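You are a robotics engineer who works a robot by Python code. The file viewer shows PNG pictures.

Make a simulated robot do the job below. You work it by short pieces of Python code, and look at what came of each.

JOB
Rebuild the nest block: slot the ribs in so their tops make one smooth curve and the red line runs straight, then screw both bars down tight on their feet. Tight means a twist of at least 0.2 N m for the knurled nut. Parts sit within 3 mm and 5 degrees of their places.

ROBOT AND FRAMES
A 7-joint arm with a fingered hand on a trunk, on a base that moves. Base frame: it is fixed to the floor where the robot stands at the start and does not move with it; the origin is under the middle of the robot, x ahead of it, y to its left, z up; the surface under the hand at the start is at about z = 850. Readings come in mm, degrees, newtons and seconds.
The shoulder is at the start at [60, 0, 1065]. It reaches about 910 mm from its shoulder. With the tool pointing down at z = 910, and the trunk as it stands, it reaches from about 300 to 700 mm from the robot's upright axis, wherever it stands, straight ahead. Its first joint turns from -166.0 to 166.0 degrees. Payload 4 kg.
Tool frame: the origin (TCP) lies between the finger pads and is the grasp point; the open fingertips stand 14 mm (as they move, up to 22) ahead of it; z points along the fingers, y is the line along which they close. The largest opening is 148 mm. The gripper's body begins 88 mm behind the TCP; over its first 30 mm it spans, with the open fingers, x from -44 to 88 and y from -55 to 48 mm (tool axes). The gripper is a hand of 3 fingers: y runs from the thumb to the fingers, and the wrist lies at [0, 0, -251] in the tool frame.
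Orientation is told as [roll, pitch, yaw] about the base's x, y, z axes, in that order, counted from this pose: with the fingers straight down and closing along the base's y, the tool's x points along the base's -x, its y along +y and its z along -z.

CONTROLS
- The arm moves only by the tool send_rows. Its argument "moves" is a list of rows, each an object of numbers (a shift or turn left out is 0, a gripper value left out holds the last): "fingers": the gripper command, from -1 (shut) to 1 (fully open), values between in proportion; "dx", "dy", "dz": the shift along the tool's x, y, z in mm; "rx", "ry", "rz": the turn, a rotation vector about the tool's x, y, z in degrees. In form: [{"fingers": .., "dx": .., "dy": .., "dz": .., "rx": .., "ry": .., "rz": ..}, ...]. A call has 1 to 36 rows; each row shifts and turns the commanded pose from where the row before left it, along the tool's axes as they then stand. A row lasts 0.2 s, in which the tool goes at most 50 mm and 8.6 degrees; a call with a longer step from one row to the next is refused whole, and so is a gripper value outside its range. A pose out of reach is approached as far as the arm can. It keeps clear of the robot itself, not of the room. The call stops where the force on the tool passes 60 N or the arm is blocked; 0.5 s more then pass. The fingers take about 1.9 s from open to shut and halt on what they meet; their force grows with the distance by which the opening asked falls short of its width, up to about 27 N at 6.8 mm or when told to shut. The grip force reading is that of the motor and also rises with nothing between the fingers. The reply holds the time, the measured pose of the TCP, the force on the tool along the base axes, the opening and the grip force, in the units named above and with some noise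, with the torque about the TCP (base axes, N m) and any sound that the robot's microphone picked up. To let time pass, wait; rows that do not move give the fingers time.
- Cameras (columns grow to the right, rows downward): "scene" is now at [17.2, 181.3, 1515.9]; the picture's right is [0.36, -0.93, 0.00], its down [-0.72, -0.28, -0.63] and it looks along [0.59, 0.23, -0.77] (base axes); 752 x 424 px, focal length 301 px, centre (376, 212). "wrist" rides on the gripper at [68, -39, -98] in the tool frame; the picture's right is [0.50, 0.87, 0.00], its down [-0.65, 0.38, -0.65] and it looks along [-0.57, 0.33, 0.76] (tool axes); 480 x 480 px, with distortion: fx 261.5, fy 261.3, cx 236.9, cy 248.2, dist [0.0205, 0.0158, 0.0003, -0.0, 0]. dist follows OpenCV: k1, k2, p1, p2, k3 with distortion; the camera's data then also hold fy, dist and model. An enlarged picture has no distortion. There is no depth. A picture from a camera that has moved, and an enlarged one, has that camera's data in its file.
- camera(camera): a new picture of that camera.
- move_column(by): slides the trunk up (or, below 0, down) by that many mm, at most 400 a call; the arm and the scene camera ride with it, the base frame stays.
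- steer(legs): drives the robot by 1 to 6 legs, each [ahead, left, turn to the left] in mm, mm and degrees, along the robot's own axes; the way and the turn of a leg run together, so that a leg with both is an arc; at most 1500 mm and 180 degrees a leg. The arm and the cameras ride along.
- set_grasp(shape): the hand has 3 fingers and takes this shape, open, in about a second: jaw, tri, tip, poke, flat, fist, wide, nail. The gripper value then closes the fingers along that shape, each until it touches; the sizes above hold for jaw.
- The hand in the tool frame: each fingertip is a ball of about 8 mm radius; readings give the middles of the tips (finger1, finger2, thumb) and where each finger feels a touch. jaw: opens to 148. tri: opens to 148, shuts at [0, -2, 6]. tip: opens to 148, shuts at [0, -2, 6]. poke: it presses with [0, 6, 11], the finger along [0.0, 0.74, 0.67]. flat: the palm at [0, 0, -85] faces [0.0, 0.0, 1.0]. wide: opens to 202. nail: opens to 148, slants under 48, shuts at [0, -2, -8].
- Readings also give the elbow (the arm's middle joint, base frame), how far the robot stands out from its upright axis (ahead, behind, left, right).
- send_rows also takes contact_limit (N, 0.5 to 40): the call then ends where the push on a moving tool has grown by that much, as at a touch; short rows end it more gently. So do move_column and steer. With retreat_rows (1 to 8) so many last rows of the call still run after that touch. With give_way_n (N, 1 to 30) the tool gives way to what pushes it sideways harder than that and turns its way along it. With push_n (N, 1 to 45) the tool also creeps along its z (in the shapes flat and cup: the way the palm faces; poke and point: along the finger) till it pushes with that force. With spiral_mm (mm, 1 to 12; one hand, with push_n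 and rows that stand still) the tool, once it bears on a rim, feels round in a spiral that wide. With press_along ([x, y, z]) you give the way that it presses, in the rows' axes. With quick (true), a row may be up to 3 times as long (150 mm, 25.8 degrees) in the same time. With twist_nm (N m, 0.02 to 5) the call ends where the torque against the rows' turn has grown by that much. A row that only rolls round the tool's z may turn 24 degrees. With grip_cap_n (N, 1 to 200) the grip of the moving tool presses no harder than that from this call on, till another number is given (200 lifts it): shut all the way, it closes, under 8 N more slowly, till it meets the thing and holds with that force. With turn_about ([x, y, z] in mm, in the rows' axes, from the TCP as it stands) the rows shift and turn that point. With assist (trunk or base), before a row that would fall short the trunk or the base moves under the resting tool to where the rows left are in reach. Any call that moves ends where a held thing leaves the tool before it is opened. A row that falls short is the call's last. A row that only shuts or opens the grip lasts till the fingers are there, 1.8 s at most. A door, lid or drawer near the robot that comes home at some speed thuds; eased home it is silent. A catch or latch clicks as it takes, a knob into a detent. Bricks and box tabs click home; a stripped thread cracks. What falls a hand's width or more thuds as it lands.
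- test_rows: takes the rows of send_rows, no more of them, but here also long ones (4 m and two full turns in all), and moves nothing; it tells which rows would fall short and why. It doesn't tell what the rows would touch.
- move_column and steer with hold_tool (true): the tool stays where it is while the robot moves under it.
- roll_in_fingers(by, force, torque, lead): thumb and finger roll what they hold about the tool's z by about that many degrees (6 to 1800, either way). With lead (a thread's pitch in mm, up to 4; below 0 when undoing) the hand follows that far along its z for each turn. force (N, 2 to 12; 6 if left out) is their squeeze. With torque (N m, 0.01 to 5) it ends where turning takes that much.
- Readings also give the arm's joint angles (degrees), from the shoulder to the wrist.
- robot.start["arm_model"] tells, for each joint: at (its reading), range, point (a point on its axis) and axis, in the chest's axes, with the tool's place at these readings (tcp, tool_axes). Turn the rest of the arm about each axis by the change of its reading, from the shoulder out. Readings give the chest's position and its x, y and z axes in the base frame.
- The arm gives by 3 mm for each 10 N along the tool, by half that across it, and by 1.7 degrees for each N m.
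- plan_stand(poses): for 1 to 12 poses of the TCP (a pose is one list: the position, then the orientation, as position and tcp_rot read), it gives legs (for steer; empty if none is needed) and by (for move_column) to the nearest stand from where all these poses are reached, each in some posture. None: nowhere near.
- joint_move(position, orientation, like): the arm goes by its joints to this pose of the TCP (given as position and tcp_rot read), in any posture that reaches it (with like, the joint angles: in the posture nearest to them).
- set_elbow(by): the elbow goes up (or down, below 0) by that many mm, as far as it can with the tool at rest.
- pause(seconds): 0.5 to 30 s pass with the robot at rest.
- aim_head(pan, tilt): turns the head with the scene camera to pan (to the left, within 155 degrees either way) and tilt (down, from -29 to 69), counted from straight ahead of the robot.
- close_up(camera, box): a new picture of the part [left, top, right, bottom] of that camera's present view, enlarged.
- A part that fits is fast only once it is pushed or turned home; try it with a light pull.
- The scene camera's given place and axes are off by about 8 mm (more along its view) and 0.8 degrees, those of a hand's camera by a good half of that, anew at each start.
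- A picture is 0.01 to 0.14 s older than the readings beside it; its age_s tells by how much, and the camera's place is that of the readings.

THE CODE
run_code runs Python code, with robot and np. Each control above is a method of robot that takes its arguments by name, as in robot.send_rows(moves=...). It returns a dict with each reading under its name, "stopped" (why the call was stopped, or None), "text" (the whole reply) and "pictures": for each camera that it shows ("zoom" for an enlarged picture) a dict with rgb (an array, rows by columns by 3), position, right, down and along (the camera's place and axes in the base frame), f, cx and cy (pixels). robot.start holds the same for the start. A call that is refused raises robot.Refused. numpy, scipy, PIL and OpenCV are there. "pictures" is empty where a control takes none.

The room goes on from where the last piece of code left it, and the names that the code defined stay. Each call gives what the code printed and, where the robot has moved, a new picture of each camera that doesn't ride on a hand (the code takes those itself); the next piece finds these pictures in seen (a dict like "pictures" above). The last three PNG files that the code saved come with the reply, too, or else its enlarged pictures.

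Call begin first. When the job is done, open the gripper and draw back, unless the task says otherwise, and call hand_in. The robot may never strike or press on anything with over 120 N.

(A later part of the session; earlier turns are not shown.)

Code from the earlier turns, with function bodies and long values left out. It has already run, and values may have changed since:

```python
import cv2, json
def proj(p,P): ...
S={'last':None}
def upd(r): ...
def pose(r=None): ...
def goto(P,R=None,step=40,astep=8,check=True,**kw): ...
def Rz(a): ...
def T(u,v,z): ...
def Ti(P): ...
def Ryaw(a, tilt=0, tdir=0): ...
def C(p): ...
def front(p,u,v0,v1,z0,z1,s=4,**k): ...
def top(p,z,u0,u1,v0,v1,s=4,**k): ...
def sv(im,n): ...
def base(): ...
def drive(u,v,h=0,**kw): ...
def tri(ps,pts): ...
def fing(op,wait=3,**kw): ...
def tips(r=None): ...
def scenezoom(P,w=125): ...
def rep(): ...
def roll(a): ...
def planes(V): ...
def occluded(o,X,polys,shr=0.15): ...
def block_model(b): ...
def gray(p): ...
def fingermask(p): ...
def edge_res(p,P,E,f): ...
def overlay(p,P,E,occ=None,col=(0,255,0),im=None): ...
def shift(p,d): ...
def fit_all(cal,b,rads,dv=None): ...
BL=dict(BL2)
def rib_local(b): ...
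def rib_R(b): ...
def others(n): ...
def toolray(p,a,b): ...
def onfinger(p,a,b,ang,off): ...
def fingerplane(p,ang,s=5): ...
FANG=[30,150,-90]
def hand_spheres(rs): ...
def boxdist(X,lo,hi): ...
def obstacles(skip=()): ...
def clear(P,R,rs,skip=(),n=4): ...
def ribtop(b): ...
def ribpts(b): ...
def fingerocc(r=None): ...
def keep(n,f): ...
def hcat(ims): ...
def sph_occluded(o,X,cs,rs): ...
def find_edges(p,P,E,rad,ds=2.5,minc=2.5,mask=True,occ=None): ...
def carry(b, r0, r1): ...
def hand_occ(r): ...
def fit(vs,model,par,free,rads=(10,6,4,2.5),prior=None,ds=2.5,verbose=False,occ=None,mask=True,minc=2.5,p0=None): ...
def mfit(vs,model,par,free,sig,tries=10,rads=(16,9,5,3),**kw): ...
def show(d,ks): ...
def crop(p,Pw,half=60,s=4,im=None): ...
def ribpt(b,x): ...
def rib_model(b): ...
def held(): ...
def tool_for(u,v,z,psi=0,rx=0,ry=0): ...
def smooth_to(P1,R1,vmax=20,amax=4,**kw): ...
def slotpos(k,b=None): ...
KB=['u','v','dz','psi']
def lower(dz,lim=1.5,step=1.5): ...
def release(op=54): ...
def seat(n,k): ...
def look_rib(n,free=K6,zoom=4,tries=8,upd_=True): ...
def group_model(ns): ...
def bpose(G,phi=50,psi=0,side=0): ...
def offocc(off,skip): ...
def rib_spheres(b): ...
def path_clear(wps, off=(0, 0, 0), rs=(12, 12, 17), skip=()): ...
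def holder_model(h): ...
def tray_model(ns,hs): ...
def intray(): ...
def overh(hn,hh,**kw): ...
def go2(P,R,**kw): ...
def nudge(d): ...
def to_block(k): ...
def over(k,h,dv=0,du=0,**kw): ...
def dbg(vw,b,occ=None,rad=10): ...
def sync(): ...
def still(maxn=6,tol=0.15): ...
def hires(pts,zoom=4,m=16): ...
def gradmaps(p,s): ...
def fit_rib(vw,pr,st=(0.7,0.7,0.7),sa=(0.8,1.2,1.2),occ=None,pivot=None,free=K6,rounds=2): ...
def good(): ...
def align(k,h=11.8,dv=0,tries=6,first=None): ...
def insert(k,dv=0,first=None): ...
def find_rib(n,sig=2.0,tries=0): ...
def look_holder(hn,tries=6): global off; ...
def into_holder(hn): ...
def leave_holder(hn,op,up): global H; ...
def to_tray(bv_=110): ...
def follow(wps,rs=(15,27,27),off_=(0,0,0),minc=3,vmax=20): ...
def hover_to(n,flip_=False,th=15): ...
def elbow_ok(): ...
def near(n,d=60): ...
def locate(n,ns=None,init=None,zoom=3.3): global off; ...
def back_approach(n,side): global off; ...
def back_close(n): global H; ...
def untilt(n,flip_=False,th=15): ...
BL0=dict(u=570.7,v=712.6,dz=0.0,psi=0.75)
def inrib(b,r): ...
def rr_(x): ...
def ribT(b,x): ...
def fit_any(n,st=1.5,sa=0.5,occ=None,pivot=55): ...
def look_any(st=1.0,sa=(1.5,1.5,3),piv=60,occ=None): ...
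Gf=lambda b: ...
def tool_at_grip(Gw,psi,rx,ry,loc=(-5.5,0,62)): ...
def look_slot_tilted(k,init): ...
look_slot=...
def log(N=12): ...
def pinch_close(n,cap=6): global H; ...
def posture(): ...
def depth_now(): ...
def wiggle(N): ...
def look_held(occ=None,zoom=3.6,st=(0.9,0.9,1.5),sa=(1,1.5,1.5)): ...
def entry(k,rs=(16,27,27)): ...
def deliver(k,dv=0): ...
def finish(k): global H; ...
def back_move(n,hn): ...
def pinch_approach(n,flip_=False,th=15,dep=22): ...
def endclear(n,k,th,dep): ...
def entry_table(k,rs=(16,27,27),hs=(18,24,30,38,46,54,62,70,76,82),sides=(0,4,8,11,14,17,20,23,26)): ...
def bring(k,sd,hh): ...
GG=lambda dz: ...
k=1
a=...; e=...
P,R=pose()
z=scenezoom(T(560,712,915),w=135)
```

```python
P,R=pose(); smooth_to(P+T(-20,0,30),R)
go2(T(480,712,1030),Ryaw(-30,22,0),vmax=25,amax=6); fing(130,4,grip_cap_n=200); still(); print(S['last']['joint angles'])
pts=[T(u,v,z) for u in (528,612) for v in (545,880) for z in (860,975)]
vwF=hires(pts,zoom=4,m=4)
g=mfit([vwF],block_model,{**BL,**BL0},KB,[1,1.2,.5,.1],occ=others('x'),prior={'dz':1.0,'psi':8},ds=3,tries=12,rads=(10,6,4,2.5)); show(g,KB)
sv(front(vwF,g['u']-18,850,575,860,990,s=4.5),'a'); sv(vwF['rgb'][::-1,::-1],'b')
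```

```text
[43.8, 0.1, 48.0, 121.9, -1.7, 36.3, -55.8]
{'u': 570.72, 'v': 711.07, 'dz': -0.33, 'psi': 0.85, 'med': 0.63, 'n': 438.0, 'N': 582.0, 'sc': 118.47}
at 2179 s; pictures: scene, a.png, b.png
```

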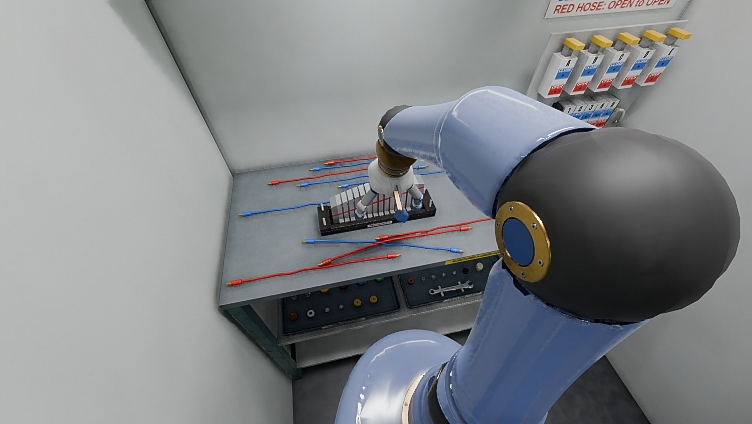

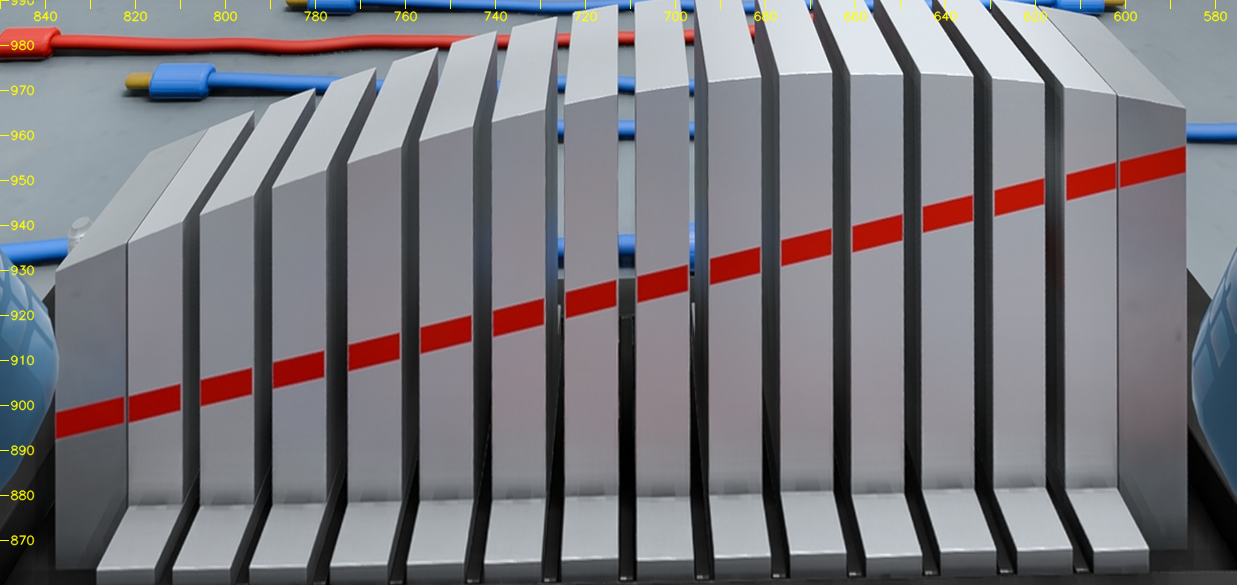

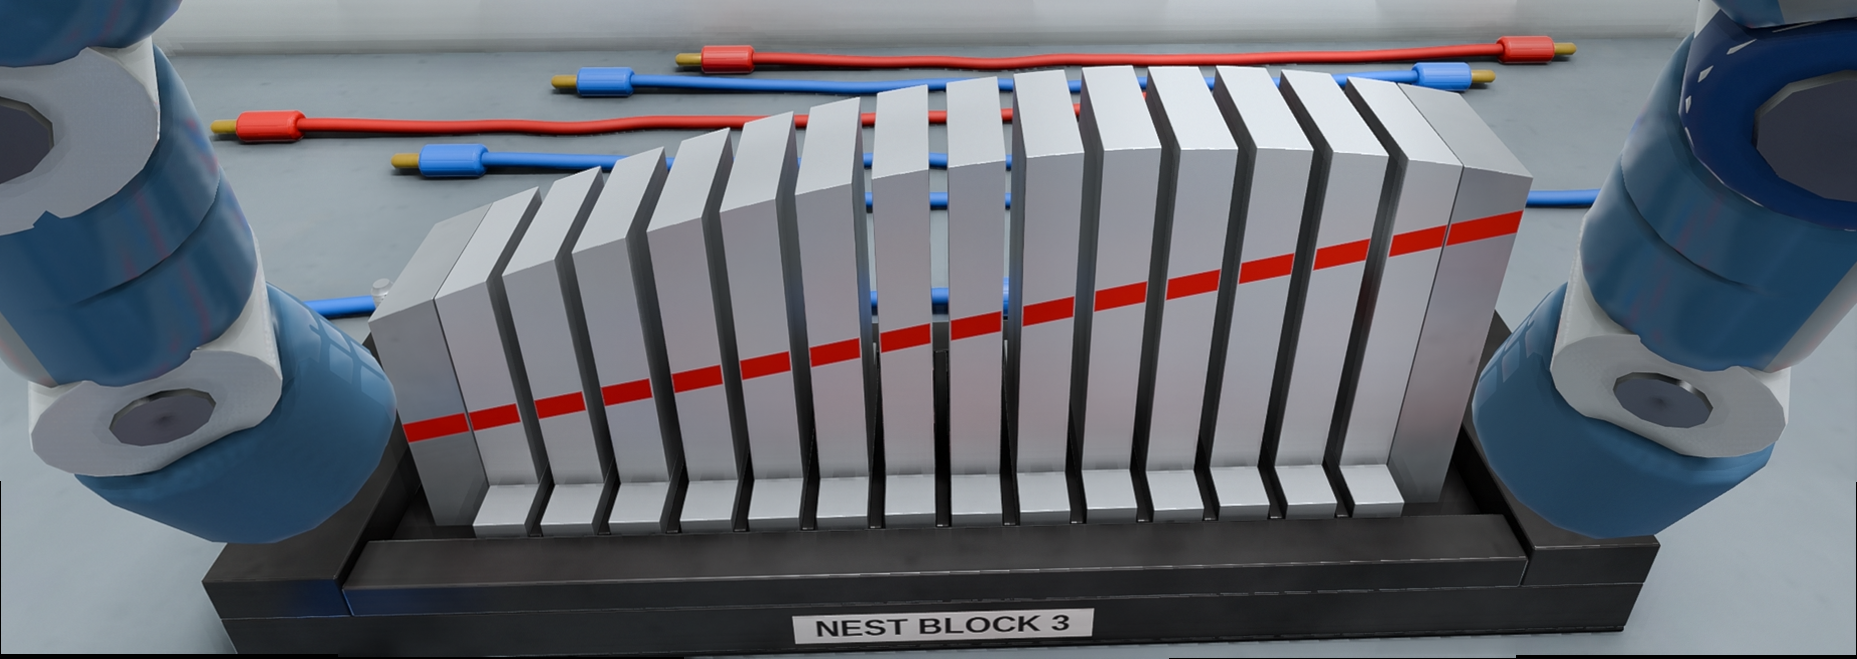

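```python
VS=[]
def studview(u,v,z,yaw,sg,zoom=5):
    go2(T(u,v,z),Ryaw(yaw),vmax=25,amax=6); still()
    pts=[T(571+du,712.6+sg*dv,zz) for du in (-44,44) for dv in (110,166) for zz in (875,908)]
    vw=hires(pts,zoom=zoom,m=4); VS.append((sg,vw)); return vw
a1=studview(560,870,1010,-30,1); a2=studview(571,870,1000,-90,1)
sv(hcat([a1['rgb'][::-1,::-1],a2['rgb'][::-1,::-1]]),'a')
```

```text
at 2187 s; pictures: scene, a.png
```

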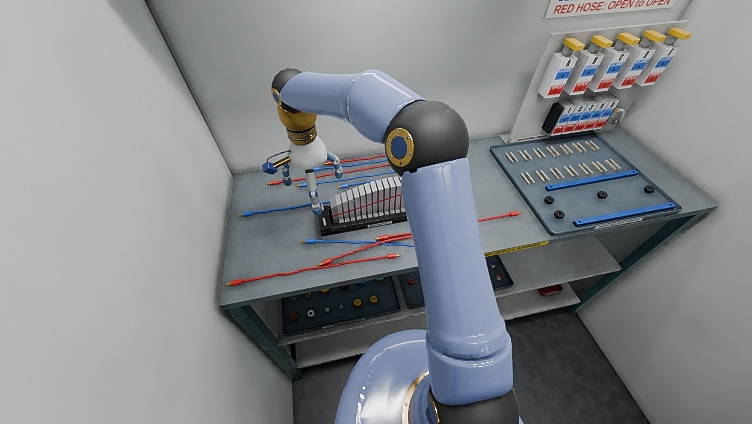

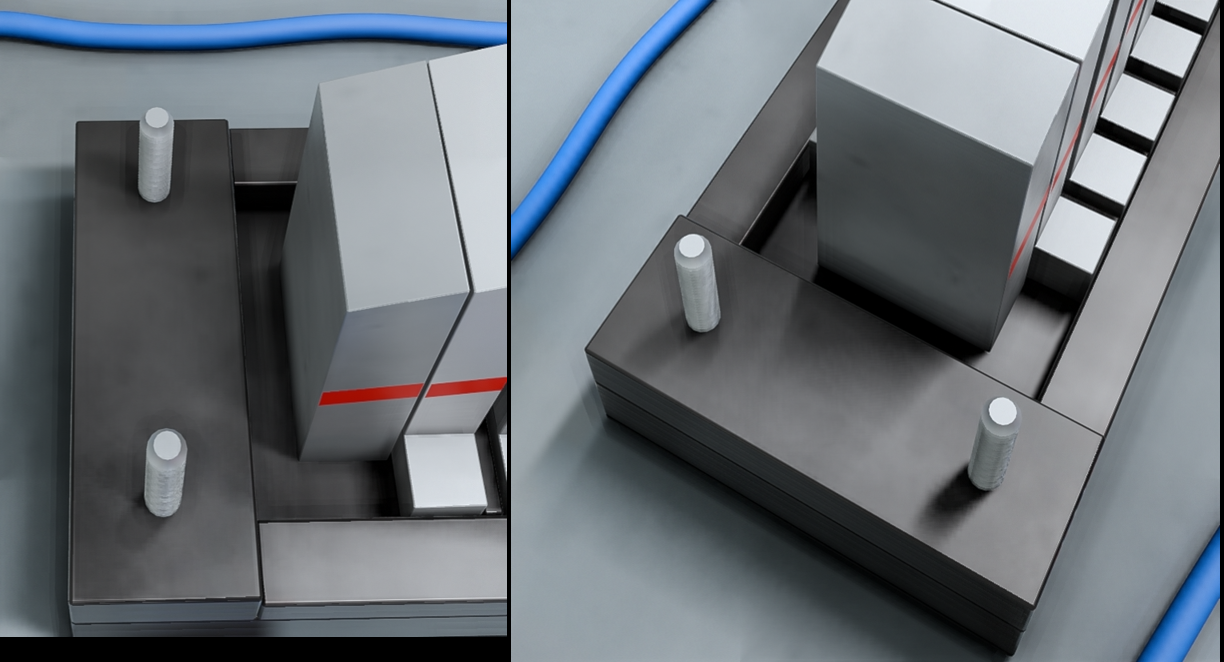

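```python
P,R=pose(); smooth_to(P+T(0,0,30),R)
a3=studview(560,555,1030,-30,-1); a4=studview(571,560,1025,30,-1)
def toblk(g,X): return Rz(-g['psi'])@(np.array(X)-np.array([g['u'],g['v'],g['dz']]))
def fromblk(g,X): return Rz(g['psi'])@np.array(X,float)+np.array([g['u'],g['v'],g['dz']])
GS=[]; ims=[]
for sg,vw in VS:
    g=mfit([vw],block_model,{**BL,**BL0},KB,[1,1.2,.5,.1],occ=others('x'),prior={'dz':1.0,'psi':8},ds=2,tries=10,rads=(12,7,4,2.5)); show(g,KB); GS.append(g)
    im=overlay(vw,*block_model(g),occ=others('x'),col=(255,0,255))
    for du in (-27,27):
        for zz in (879.3,906):
            q=proj(vw,T(*fromblk(g,[du,sg*150,zz]))); cv2.drawMarker(im,(int(q[0]),int(q[1])),(0,255,0),0,9,1)
    ims.append(np.ascontiguousarray(im[::-1,::-1]))
sv(hcat(ims[:2]),'a'); sv(hcat(ims[2:]),'b')
```

```text
{'u': 570.94, 'v': 712.7, 'dz': 0.65, 'psi': 0.69, 'med': 0.5, 'n': 254.0, 'N': 330.0, 'sc': 67.77}
{'u': 572.26, 'v': 711.17, 'dz': -0.6, 'psi': 0.79, 'med': 0.28, 'n': 338.0, 'N': 379.0, 'sc': 76.35}
{'u': 569.56, 'v': 711.5, 'dz': -0.42, 'psi': 0.75, 'med': 0.49, 'n': 345.0, 'N': 402.0, 'sc': 74.44}
{'u': 571.4, 'v': 711.16, 'dz': 0.36, 'psi': 0.75, 'med': 0.58, 'n': 291.0, 'N': 463.0, 'sc': 76.79}
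at 2199 s; pictures: scene, a.png, b.png
```

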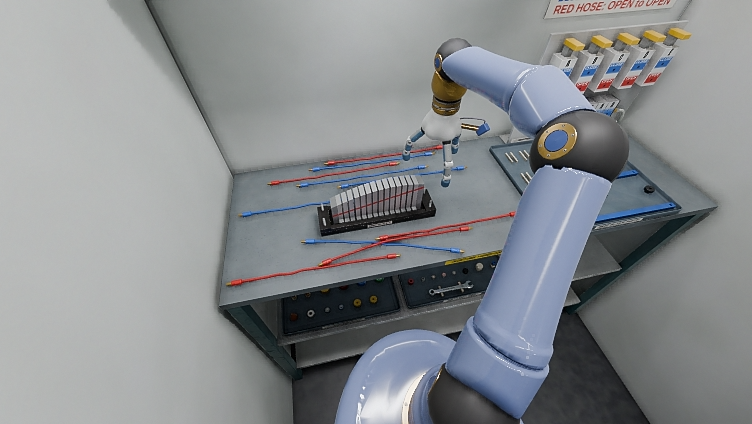

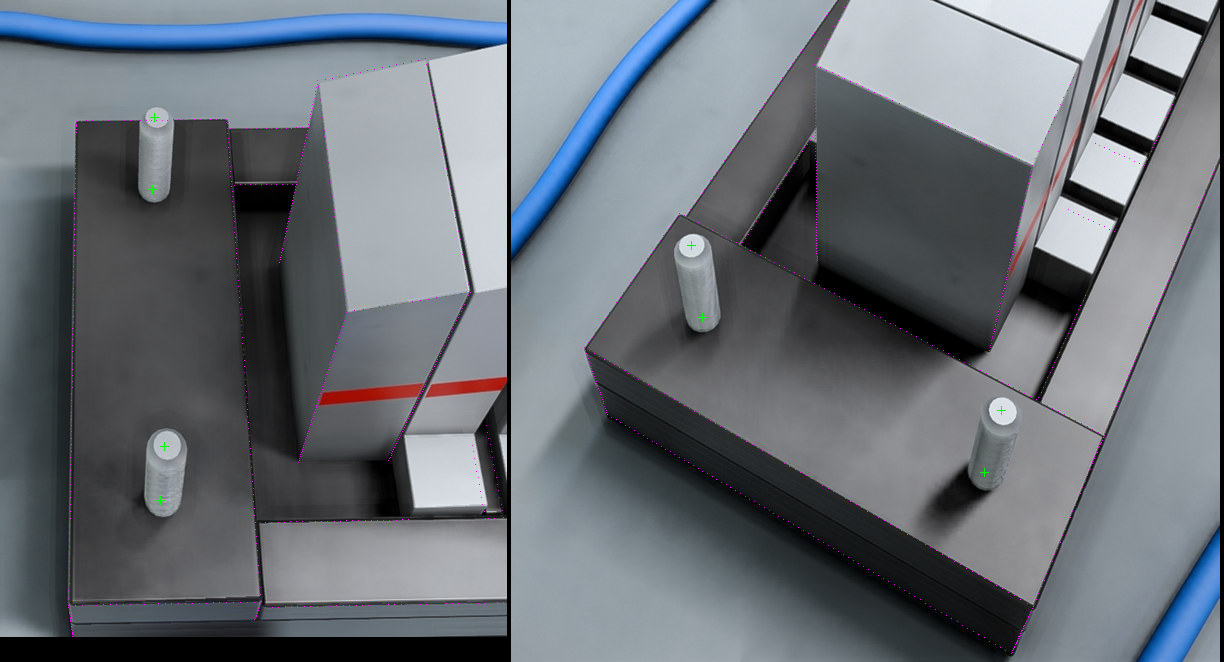

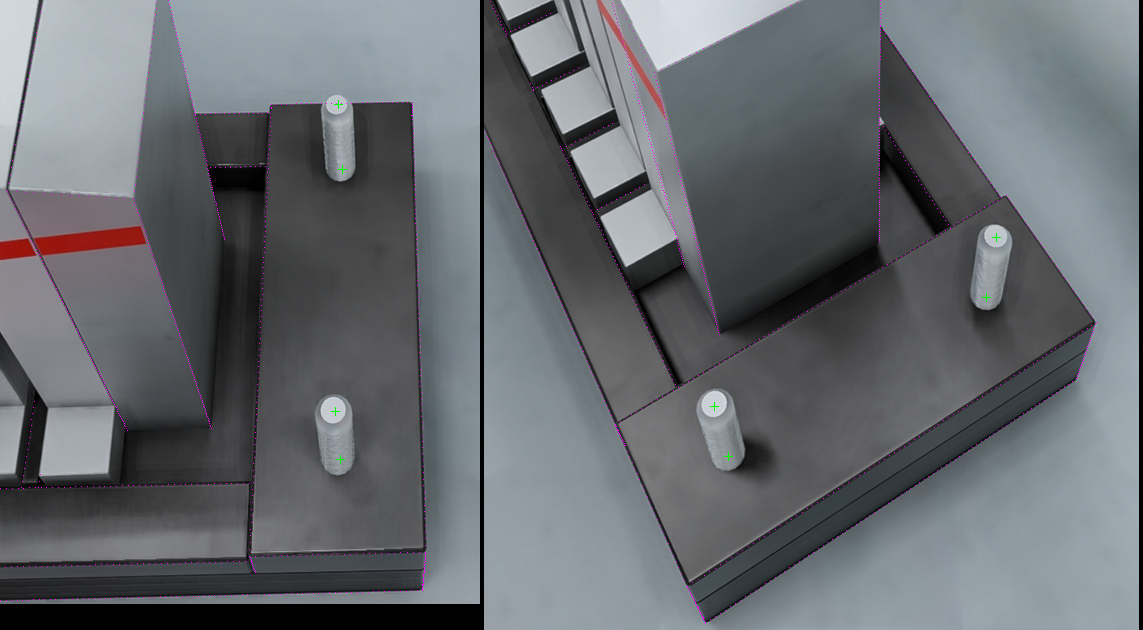

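```python
go2(T(500,640,1030),Ryaw(-30),vmax=25,amax=6)
r=drive(0,150); still(); print(base(),elbow_ok())
def trayview(u,v,z,yaw,u0,u1,v0,v1,zoom=3):
    go2(T(u,v,z),Ryaw(yaw),vmax=30,amax=6); still(); print(elbow_ok())
    return hires([T(a,b,zz) for a in (u0,u1) for b in (v0,v1) for zz in (853,870)],zoom=zoom,m=4)
t1=trayview(500,190,1000,-30,400,590,110,260)
t2=trayview(500,20,1000,-30,400,590,-60,100)
t3=trayview(500,-110,1000,-30,400,590,-200,-40)
sv(hcat([top(t1,863,390,600,270,100,s=2.6),top(t2,863,390,600,100,-60,s=2.6),top(t3,863,390,600,-50,-210,s=2.6)]),'a'); sv(t1['rgb'][::-1,::-1],'b')
```

```text
(array([  0.96, 152.  ]), -1.3000000000000007) [ 193.53   63.47 1367.1 ]
[ 210.1    88.98 1361.2 ]
[ 190.95   35.29 1355.8 ]
[ 198.22  -18.24 1324.9 ]
at 2217 s; pictures: scene, a.png, b.png
```

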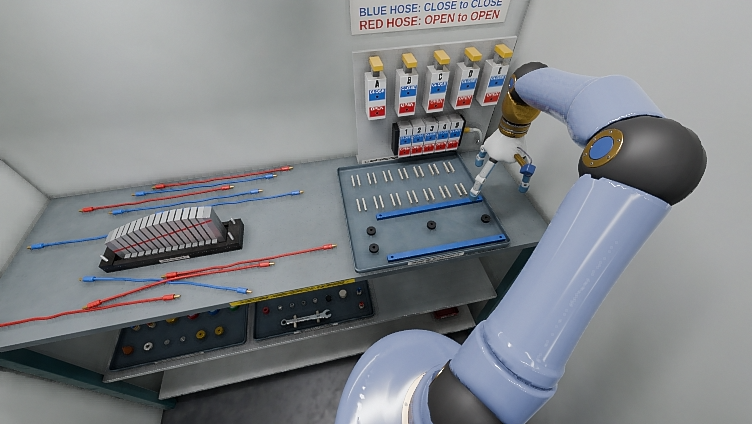

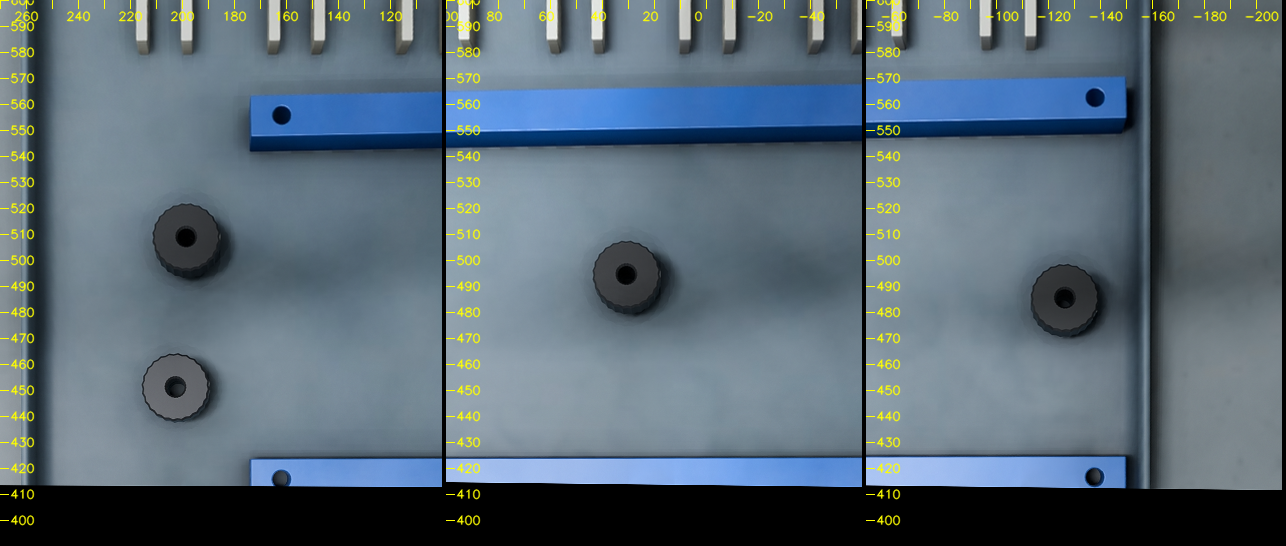

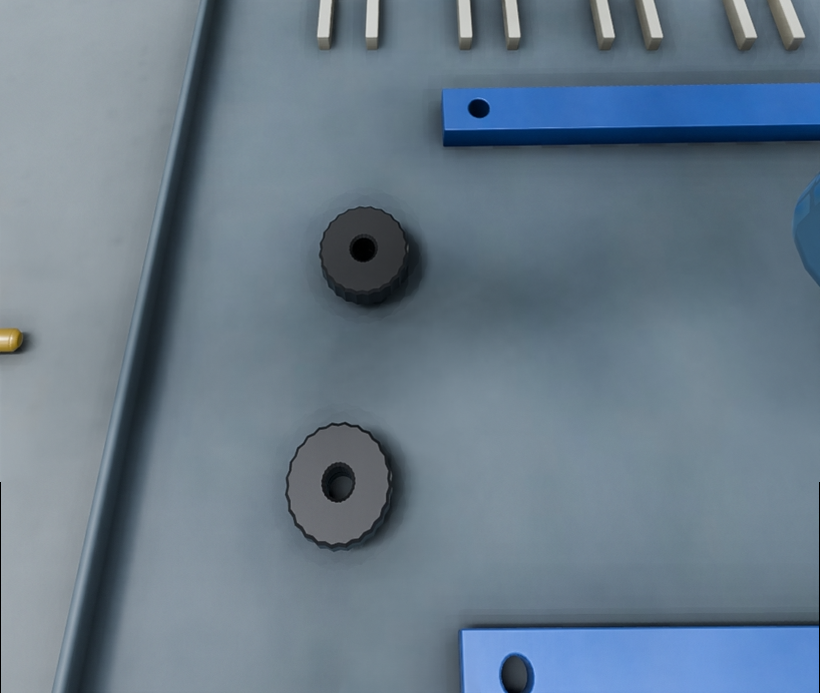

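```python
go2(T(500,230,985),Ryaw(-100),vmax=30,amax=6); fing(110,2)
go2(T(495,275,945),Ryaw(-120,15,-90),vmax=20,amax=5); still(); print(S['last']['joint angles'],Ti(tips()).round(0).tolist())
t4=hires([T(a,b,zz) for a in (395,575) for b in (140,225) for zz in (853,872)],zoom=5,m=4)
sv(t4['rgb'][::-1,::-1],'a')
```

```text
[-6.4, 29.7, 24.0, 98.3, -28.2, 64.0, 71.6] [[549.0, 301.0, 929.0], [495.0, 209.0, 954.0], [440.0, 301.0, 929.0]]
at 2226 s; pictures: scene, a.png
```

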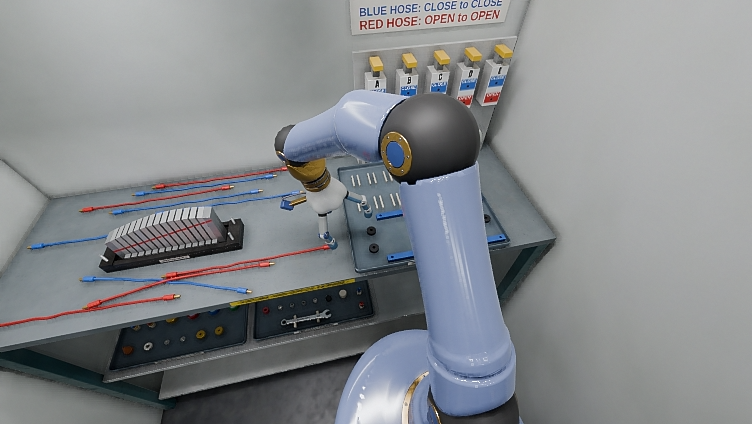

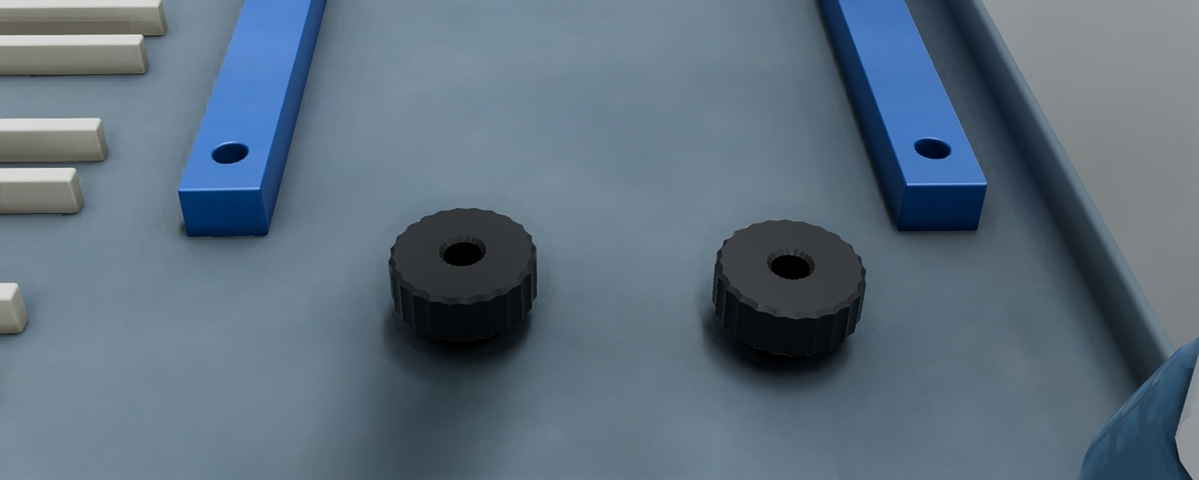

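```python
def fl(p,x,y): H_,W_=p['rgb'].shape[:2]; return (W_-x,H_-y)
print(t1['rgb'].shape,t4['rgb'].shape)
for nm,a,b in [('nut1',(363,248),(463,251)),('nut2',(339,483),(790.5,264)),('holeA',(479,108),(230,152)),('holeB',(517,675),(933,148)),('A far top corner',(443,90),(178,190)),('A near top corner',(443.5,131),(262,190)),('A near bottom',(444,146),(267,235))]:
    X,e=tri([t1,t4],[fl(t1,*a),fl(t4,*b)]); print(nm,X.round(1),round(e,2))
g4=(np.clip(t4['rgb'][::-1,::-1].astype(float)/255,0,1)**0.45*255).astype(np.uint8)
sv(cv2.resize(g4[180:400,360:900],None,fx=2.2,fy=2.2,interpolation=cv2.INTER_CUBIC),'a')
print(Ti(t4['position']),t4['f'])
```

```text
(693, 820, 3) (480, 1199, 3)
nut1 [507.9 198.6 867.7] 0.31
nut2 [451.2 202.2 867.4] 0.48
holeA [556.7 161.9 862.7] 0.24
holeB [416.3 161.9 862.6] 0.29
A far top corner [564.1 173.7 862.2] 0.43
A near top corner [548.2 174.  862.4] 0.18
A near bottom [548.9 173.3 850.8] 0.17
[ 491.25  373.27 1016.16] 1308.8
at 2226 s; pictures: a.png
```

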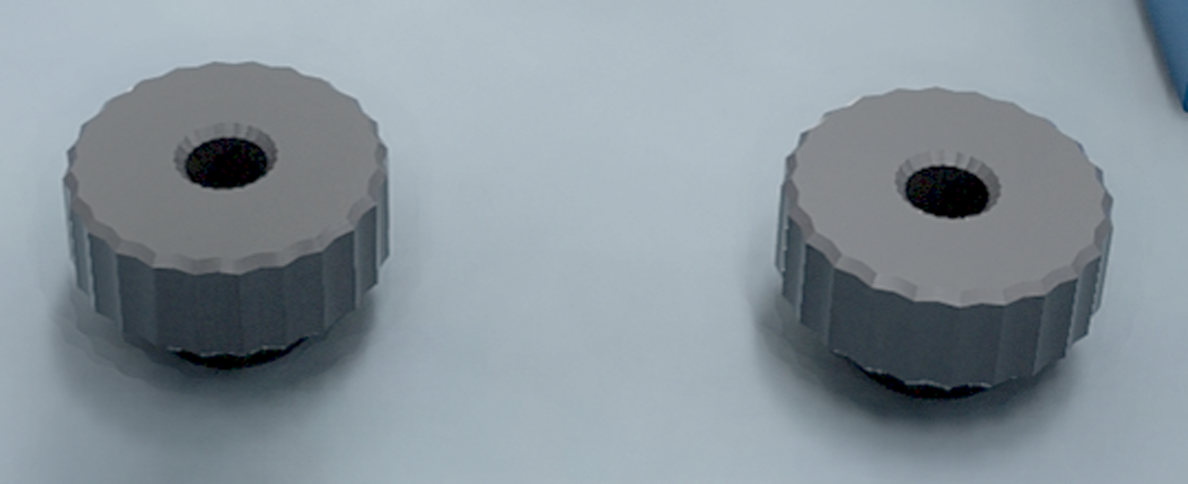

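```python
go2(T(430,250,945),Ryaw(-120,10,-90),vmax=20,amax=5); still()
t5=hires([T(a,b,zz) for a in (370,470) for b in (100,265) for zz in (850,872)],zoom=4,m=4)
go2(T(450,170,960),Ryaw(-30,0,0),vmax=20,amax=6); still()
t6=hires([T(a,b,zz) for a in (372,470) for b in (110,265) for zz in (850,872)],zoom=4,m=4)
print(Ti(t5['position']),Ti(t6['position']))
sv(t5['rgb'][::-1,::-1],'a'); sv(t6['rgb'][::-1,::-1],'b')
```

```text
[ 427.12  345.71 1026.83] [ 370.27  168.66 1054.97]
at 2235 s; pictures: scene, a.png, b.png
```

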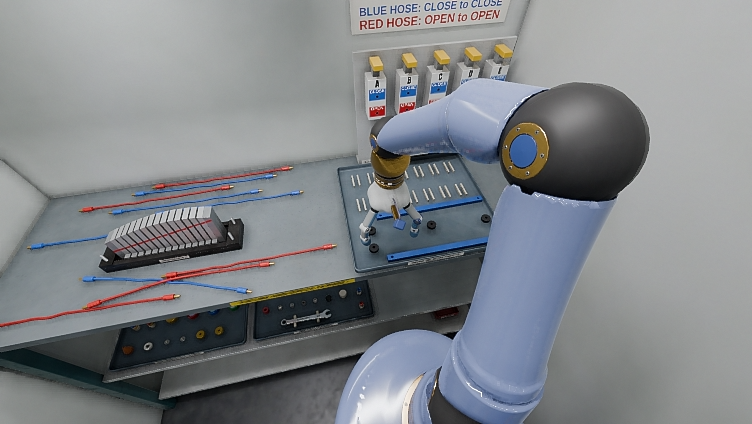

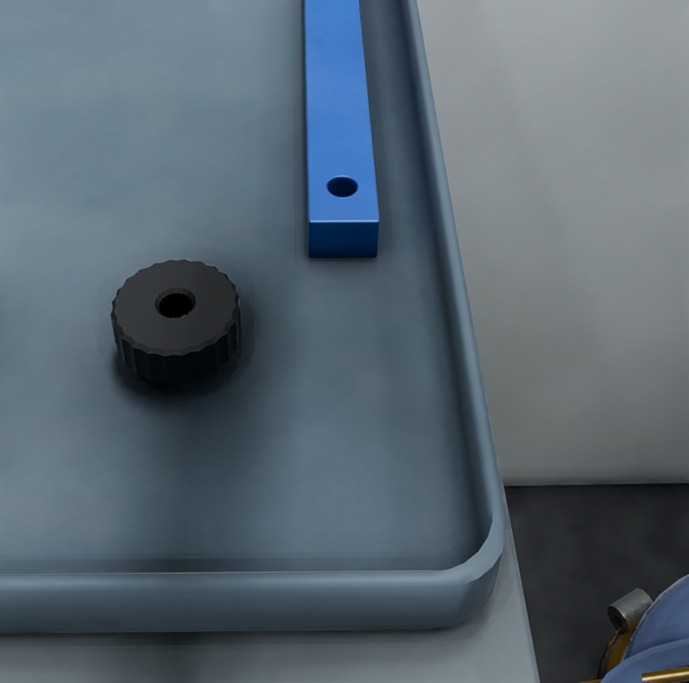

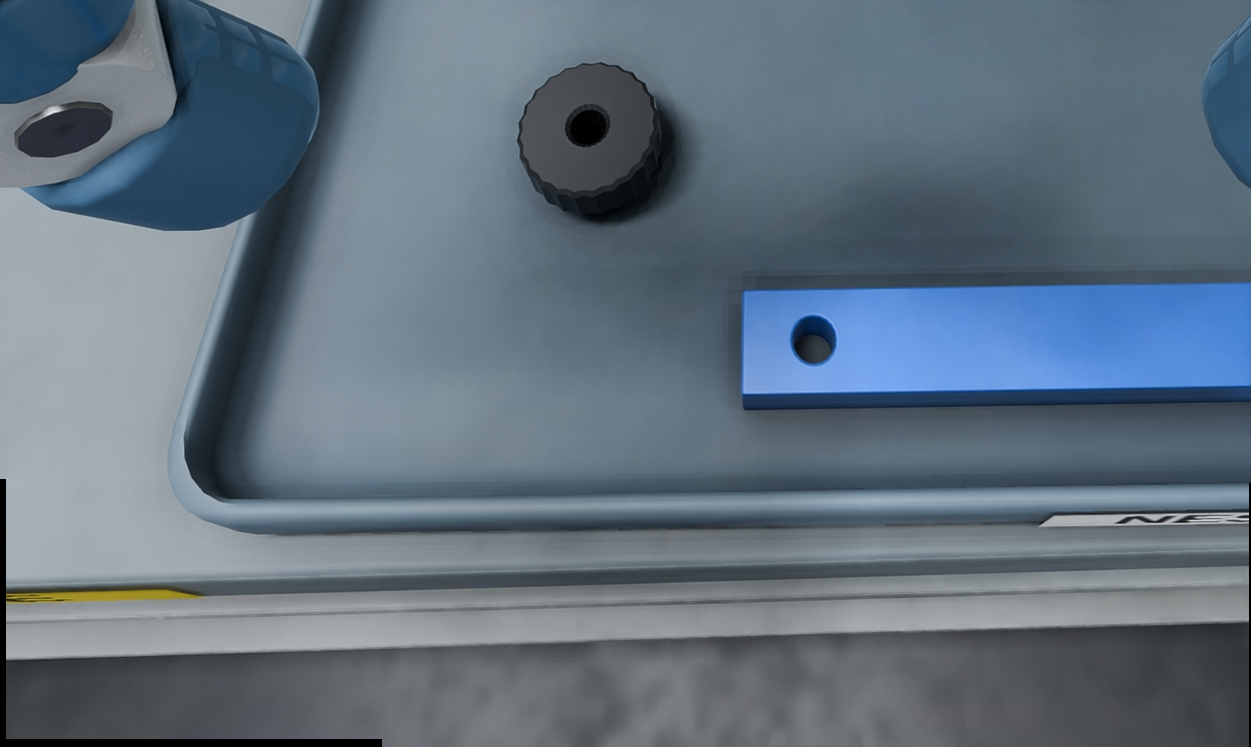

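```python
print(FANG)
go2(T(430,60,950),Ryaw(-30),vmax=20); fing(24,4); still()
R=Ryaw(-30,10,180); tl=np.array(S['last']['fingertips'],float); print(tl)
Pt=lambda X: T(*X)-R@tl[1]
go2(Pt([416,15,885]),R,vmax=15); still(); print(Ti(tips()).round(1),S['last']['joint angles'],elbow_ok())
w=hires([T(416+a,15+b,862.5) for a in (-25,25) for b in (-50,50)],zoom=3,m=4)
sv(hcat([top(w,862.5,385,450,65,-35,s=5),w['rgb'][::-1,::-1]]),'a')
```

```text
[30, 150, -90]
[[ 16.6  10.4   6.3]
 [-16.5   9.8   6. ]
 [ -0.7 -20.6   5.8]]
[[388.8  31.8 889.3]
 [416.8  14.7 884.7]
 [388.4  -3.7 889.9]] [46.9, 27.4, 34.2, 115.8, -22.3, 53.3, -60.4] [ 197.69   33.41 1352.8 ]
at 2244 s; pictures: scene, a.png
```

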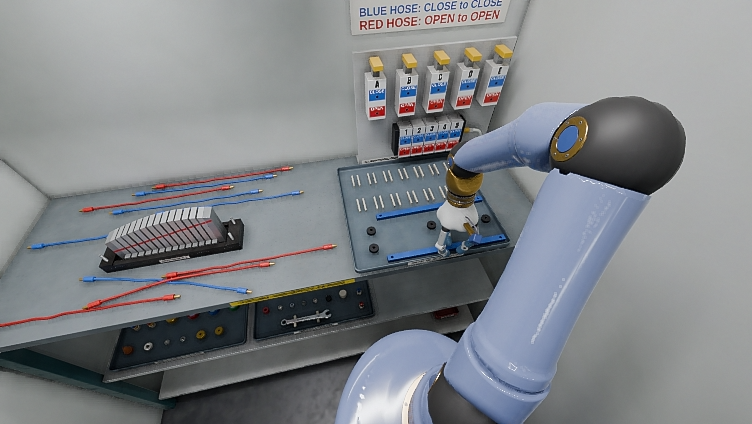

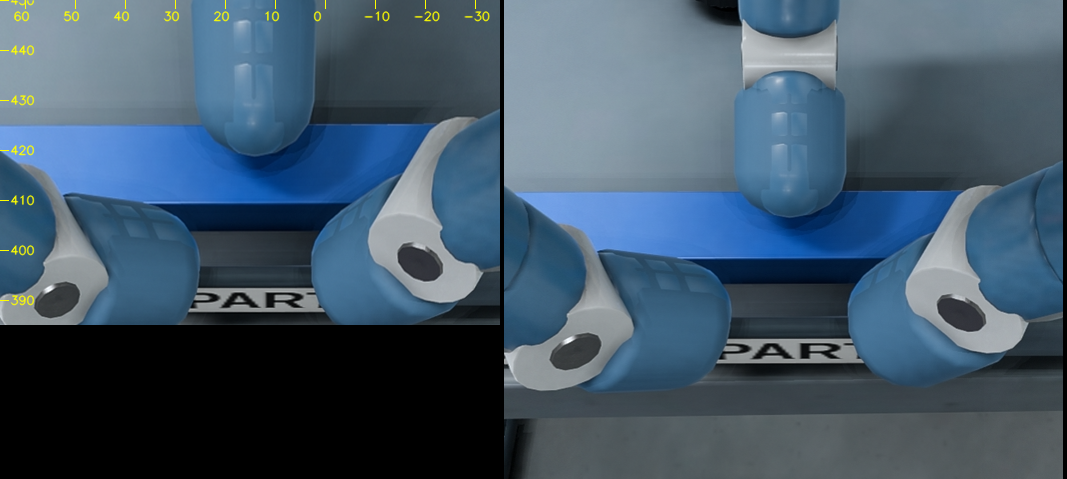

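```python
R=Ryaw(-30,17,180); go2(Pt([416,15,879]),R,vmax=8); still()
st=lower(14,lim=3,step=1.5); still(); rep()
if st:
    P,R=pose(); d=R.T@T(2.0,0,0)
    r=upd(robot.send_rows(moves=[dict(dx=float(d[0]),dy=float(d[1]),dz=float(d[2]))]*12)); print(r['stopped']); still(); rep()
    P,R=pose(); goto(P+[0,0,25],R,step=5); still()
    w=hires([T(430+a,15+b,862.5) for a in (-40,40) for b in (-70,70)],zoom=3,m=4)
    sv(top(w,862.5,385,470,85,-55,s=5),'a')
```

```text
lowered 4.8 stop stopped in row 6: the force on the tool changed by as much as was asked; the commanded pose now lies on the row's line, as far along as the tool got F [-0.06  0.07  1.63]
24.1 gf 0.0 F [-0.3  0.6  3.4] tips [[389.2, 31.8, 882.5], [416.6, 15.2, 874.6], [388.8, -3.7, 883.3]] touch [None, [413.1, 16.3, 866.4], None]
None
24.0 gf 0.0 F [ 0.3 -0.3 -0.2] tips [[413.1, 33.2, 881.6], [440.5, 16.6, 873.7], [412.8, -2.3, 882.4]] touch [None, None, None]
at 2256 s; pictures: scene, a.png
```

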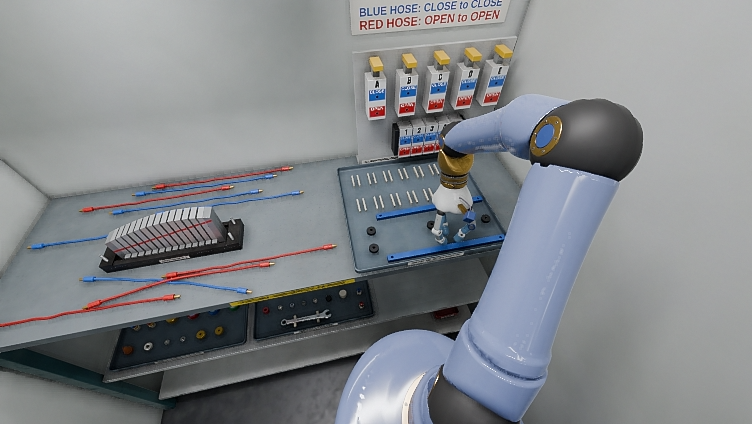

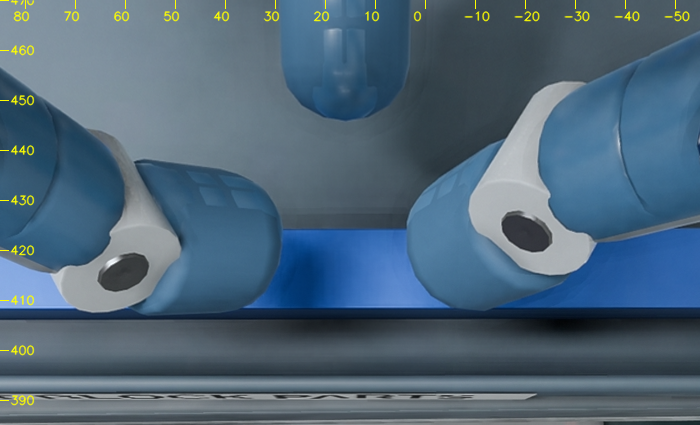

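```python
P,R=pose(); smooth_to(P+[0,0,15],R); fing(74,4); still(); tl=np.array(S['last']['fingertips'],float); print(tl)
R=Ryaw(-30); mid=(tl[0]+tl[2])/2; Pm=lambda X: T(*X)-R@mid
go2(Pm([402,-15,882]),R,vmax=10); still(); print(Ti(tips()).round(1).tolist())
st=lower(13,lim=1.5,step=1.2); still(); rep()
w=hires([T(420+a,-15+b,865) for a in (-40,40) for b in (-60,60)],zoom=3,m=4); sv(hcat([top(w,865.3,380,470,55,-85,s=4),w['rgb'][::-1,::-1]]),'a')
```

```text
[[ 39.7  21.8   6.4]
 [-39.4  22.2   5.6]
 [ -0.4 -44.6   5.7]]
[[401.8, 24.4, 882.9], [470.9, -13.9, 882.4], [403.4, -53.2, 883.7]]
lowered 9.7 stop stopped in row 9: the force on the tool changed by as much as was asked; the commanded pose now lies on the row's line, as far along as the tool got F [ 0.12  0.25 -0.09]
73.9 gf 0.0 F [0.6 0.1 0.2] tips [[401.9, 24.8, 873.7], [471.1, -13.4, 873.2], [403.6, -52.7, 874.4]] touch [None, None, [396.2, -56.2, 869.4]]
at 2266 s; pictures: scene, a.png
```

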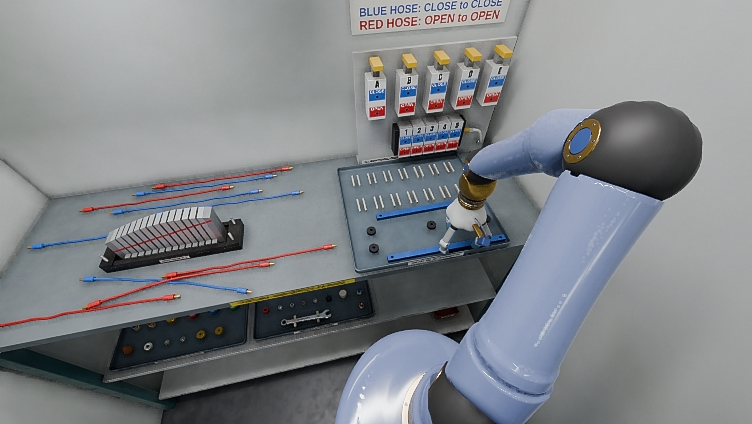

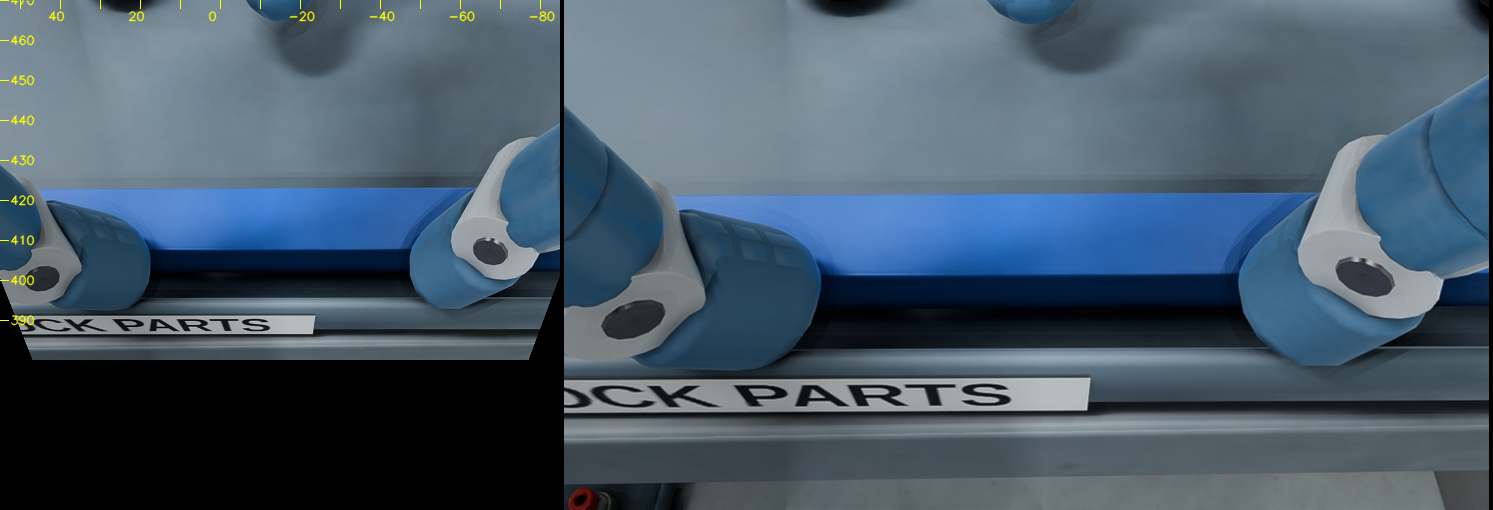

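```python
def slide(d,n_,lim):
    P,R=pose(); dd=R.T@T(*d)/n_
    r=upd(robot.send_rows(moves=[dict(dx=float(dd[0]),dy=float(dd[1]),dz=float(dd[2]))]*n_,contact_limit=lim)); st=r['stopped']; still(); print('stop',st); rep(); return st
st=slide([1.5,0,-2.0],3,9)
if not st: st=slide([3,0,-2.5],4,10)
w=hires([T(420+a,-15+b,865) for a in (-40,40) for b in (-60,60)],zoom=3,m=4); sv(top(w,865.3,380,470,55,-85,s=4),'a')
```

```text
stop None
73.9 gf 0.1 F [ 0.1  0.  -0.1] tips [[402.1, 24.6, 872.4], [471.3, -13.6, 871.9], [403.8, -52.9, 873.0]] touch [None, None, None]
stop None
73.8 gf 0.2 F [-0.6  0.1  0.6] tips [[406.0, 25.3, 871.9], [474.7, -13.3, 869.7], [407.2, -52.6, 870.8]] touch [[412.0, 25.2, 866.2], None, None]
at 2271 s; pictures: scene, a.png
```

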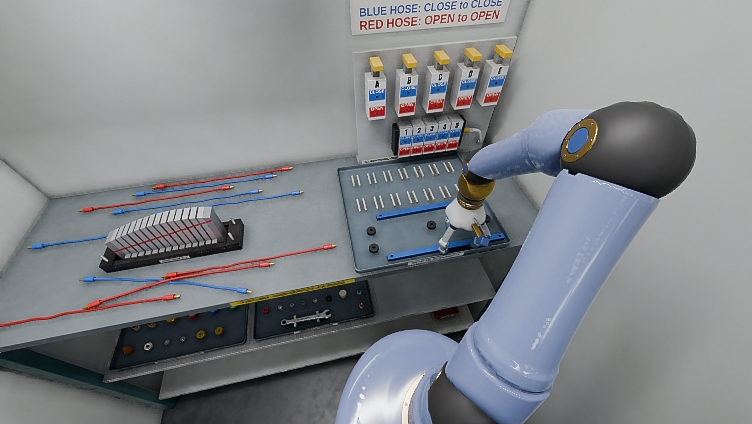

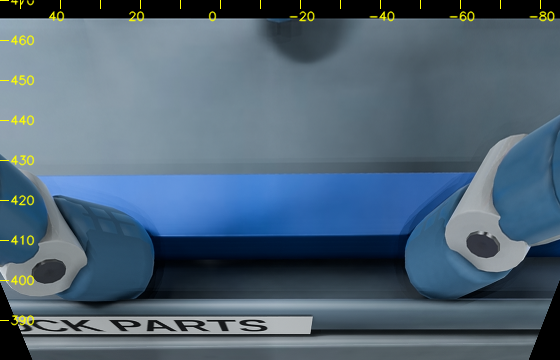

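```python
st=slide([4,0,-4],4,8)
if not st: st=slide([16,0,0],8,8)
P,R=pose(); goto(P+T(-2,0,3),R,step=2); P,R=pose(); smooth_to(P+[0,0,70],R); fing(120,4); still()
w=hires([T(a,b,865) for a in (395,580) for b in (-110,100)],zoom=2.5,m=4); sv(top(w,865.3,385,600,110,-130,s=3),'a')
```

```text
stop None
73.4 gf 0.1 F [-0.3  0.2 -0.5] tips [[410.2, 24.7, 866.8], [478.5, -13.6, 865.7], [411.1, -53.0, 866.8]] touch [[418.0, 24.1, 866.1], None, None]
stop None
73.4 gf 0.0 F [-0.7 -0.1 -0. ] tips [[427.7, 25.5, 866.6], [495.1, -13.1, 865.3], [427.6, -52.2, 866.5]] touch [[435.4, 26.2, 865.8], None, None]
at 2281 s; pictures: scene, a.png
```

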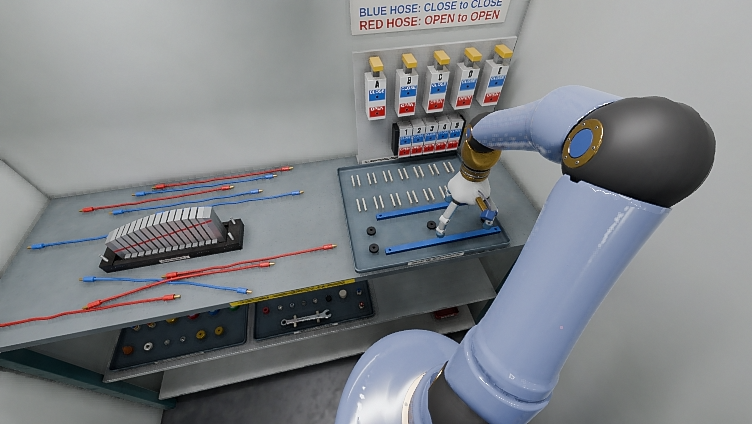

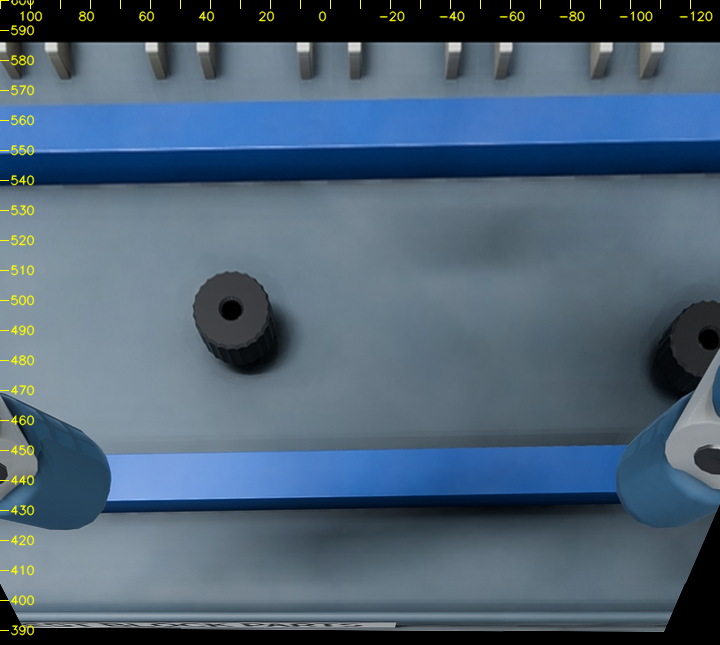

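```python
fing(44,4); still(); tl=np.array(S['last']['fingertips'],float); R=Ryaw(-30); Pt=lambda X: T(*X)-R@tl[1]
go2(Pt([578,130,930]),R,vmax=25); go2(Pt([578,130,885]),R,vmax=15); still(); print(Ti(tips()).round(1).tolist())
w=hires([T(a,b,865) for a in (520,600) for b in (90,190)],zoom=3,m=4); sv(top(w,865.3,500,610,200,80,s=5),'a')
```

```text
[[532.3, 157.2, 886.2], [577.5, 130.4, 887.0], [532.0, 105.1, 887.2]]
at 2290 s; pictures: scene, a.png
```

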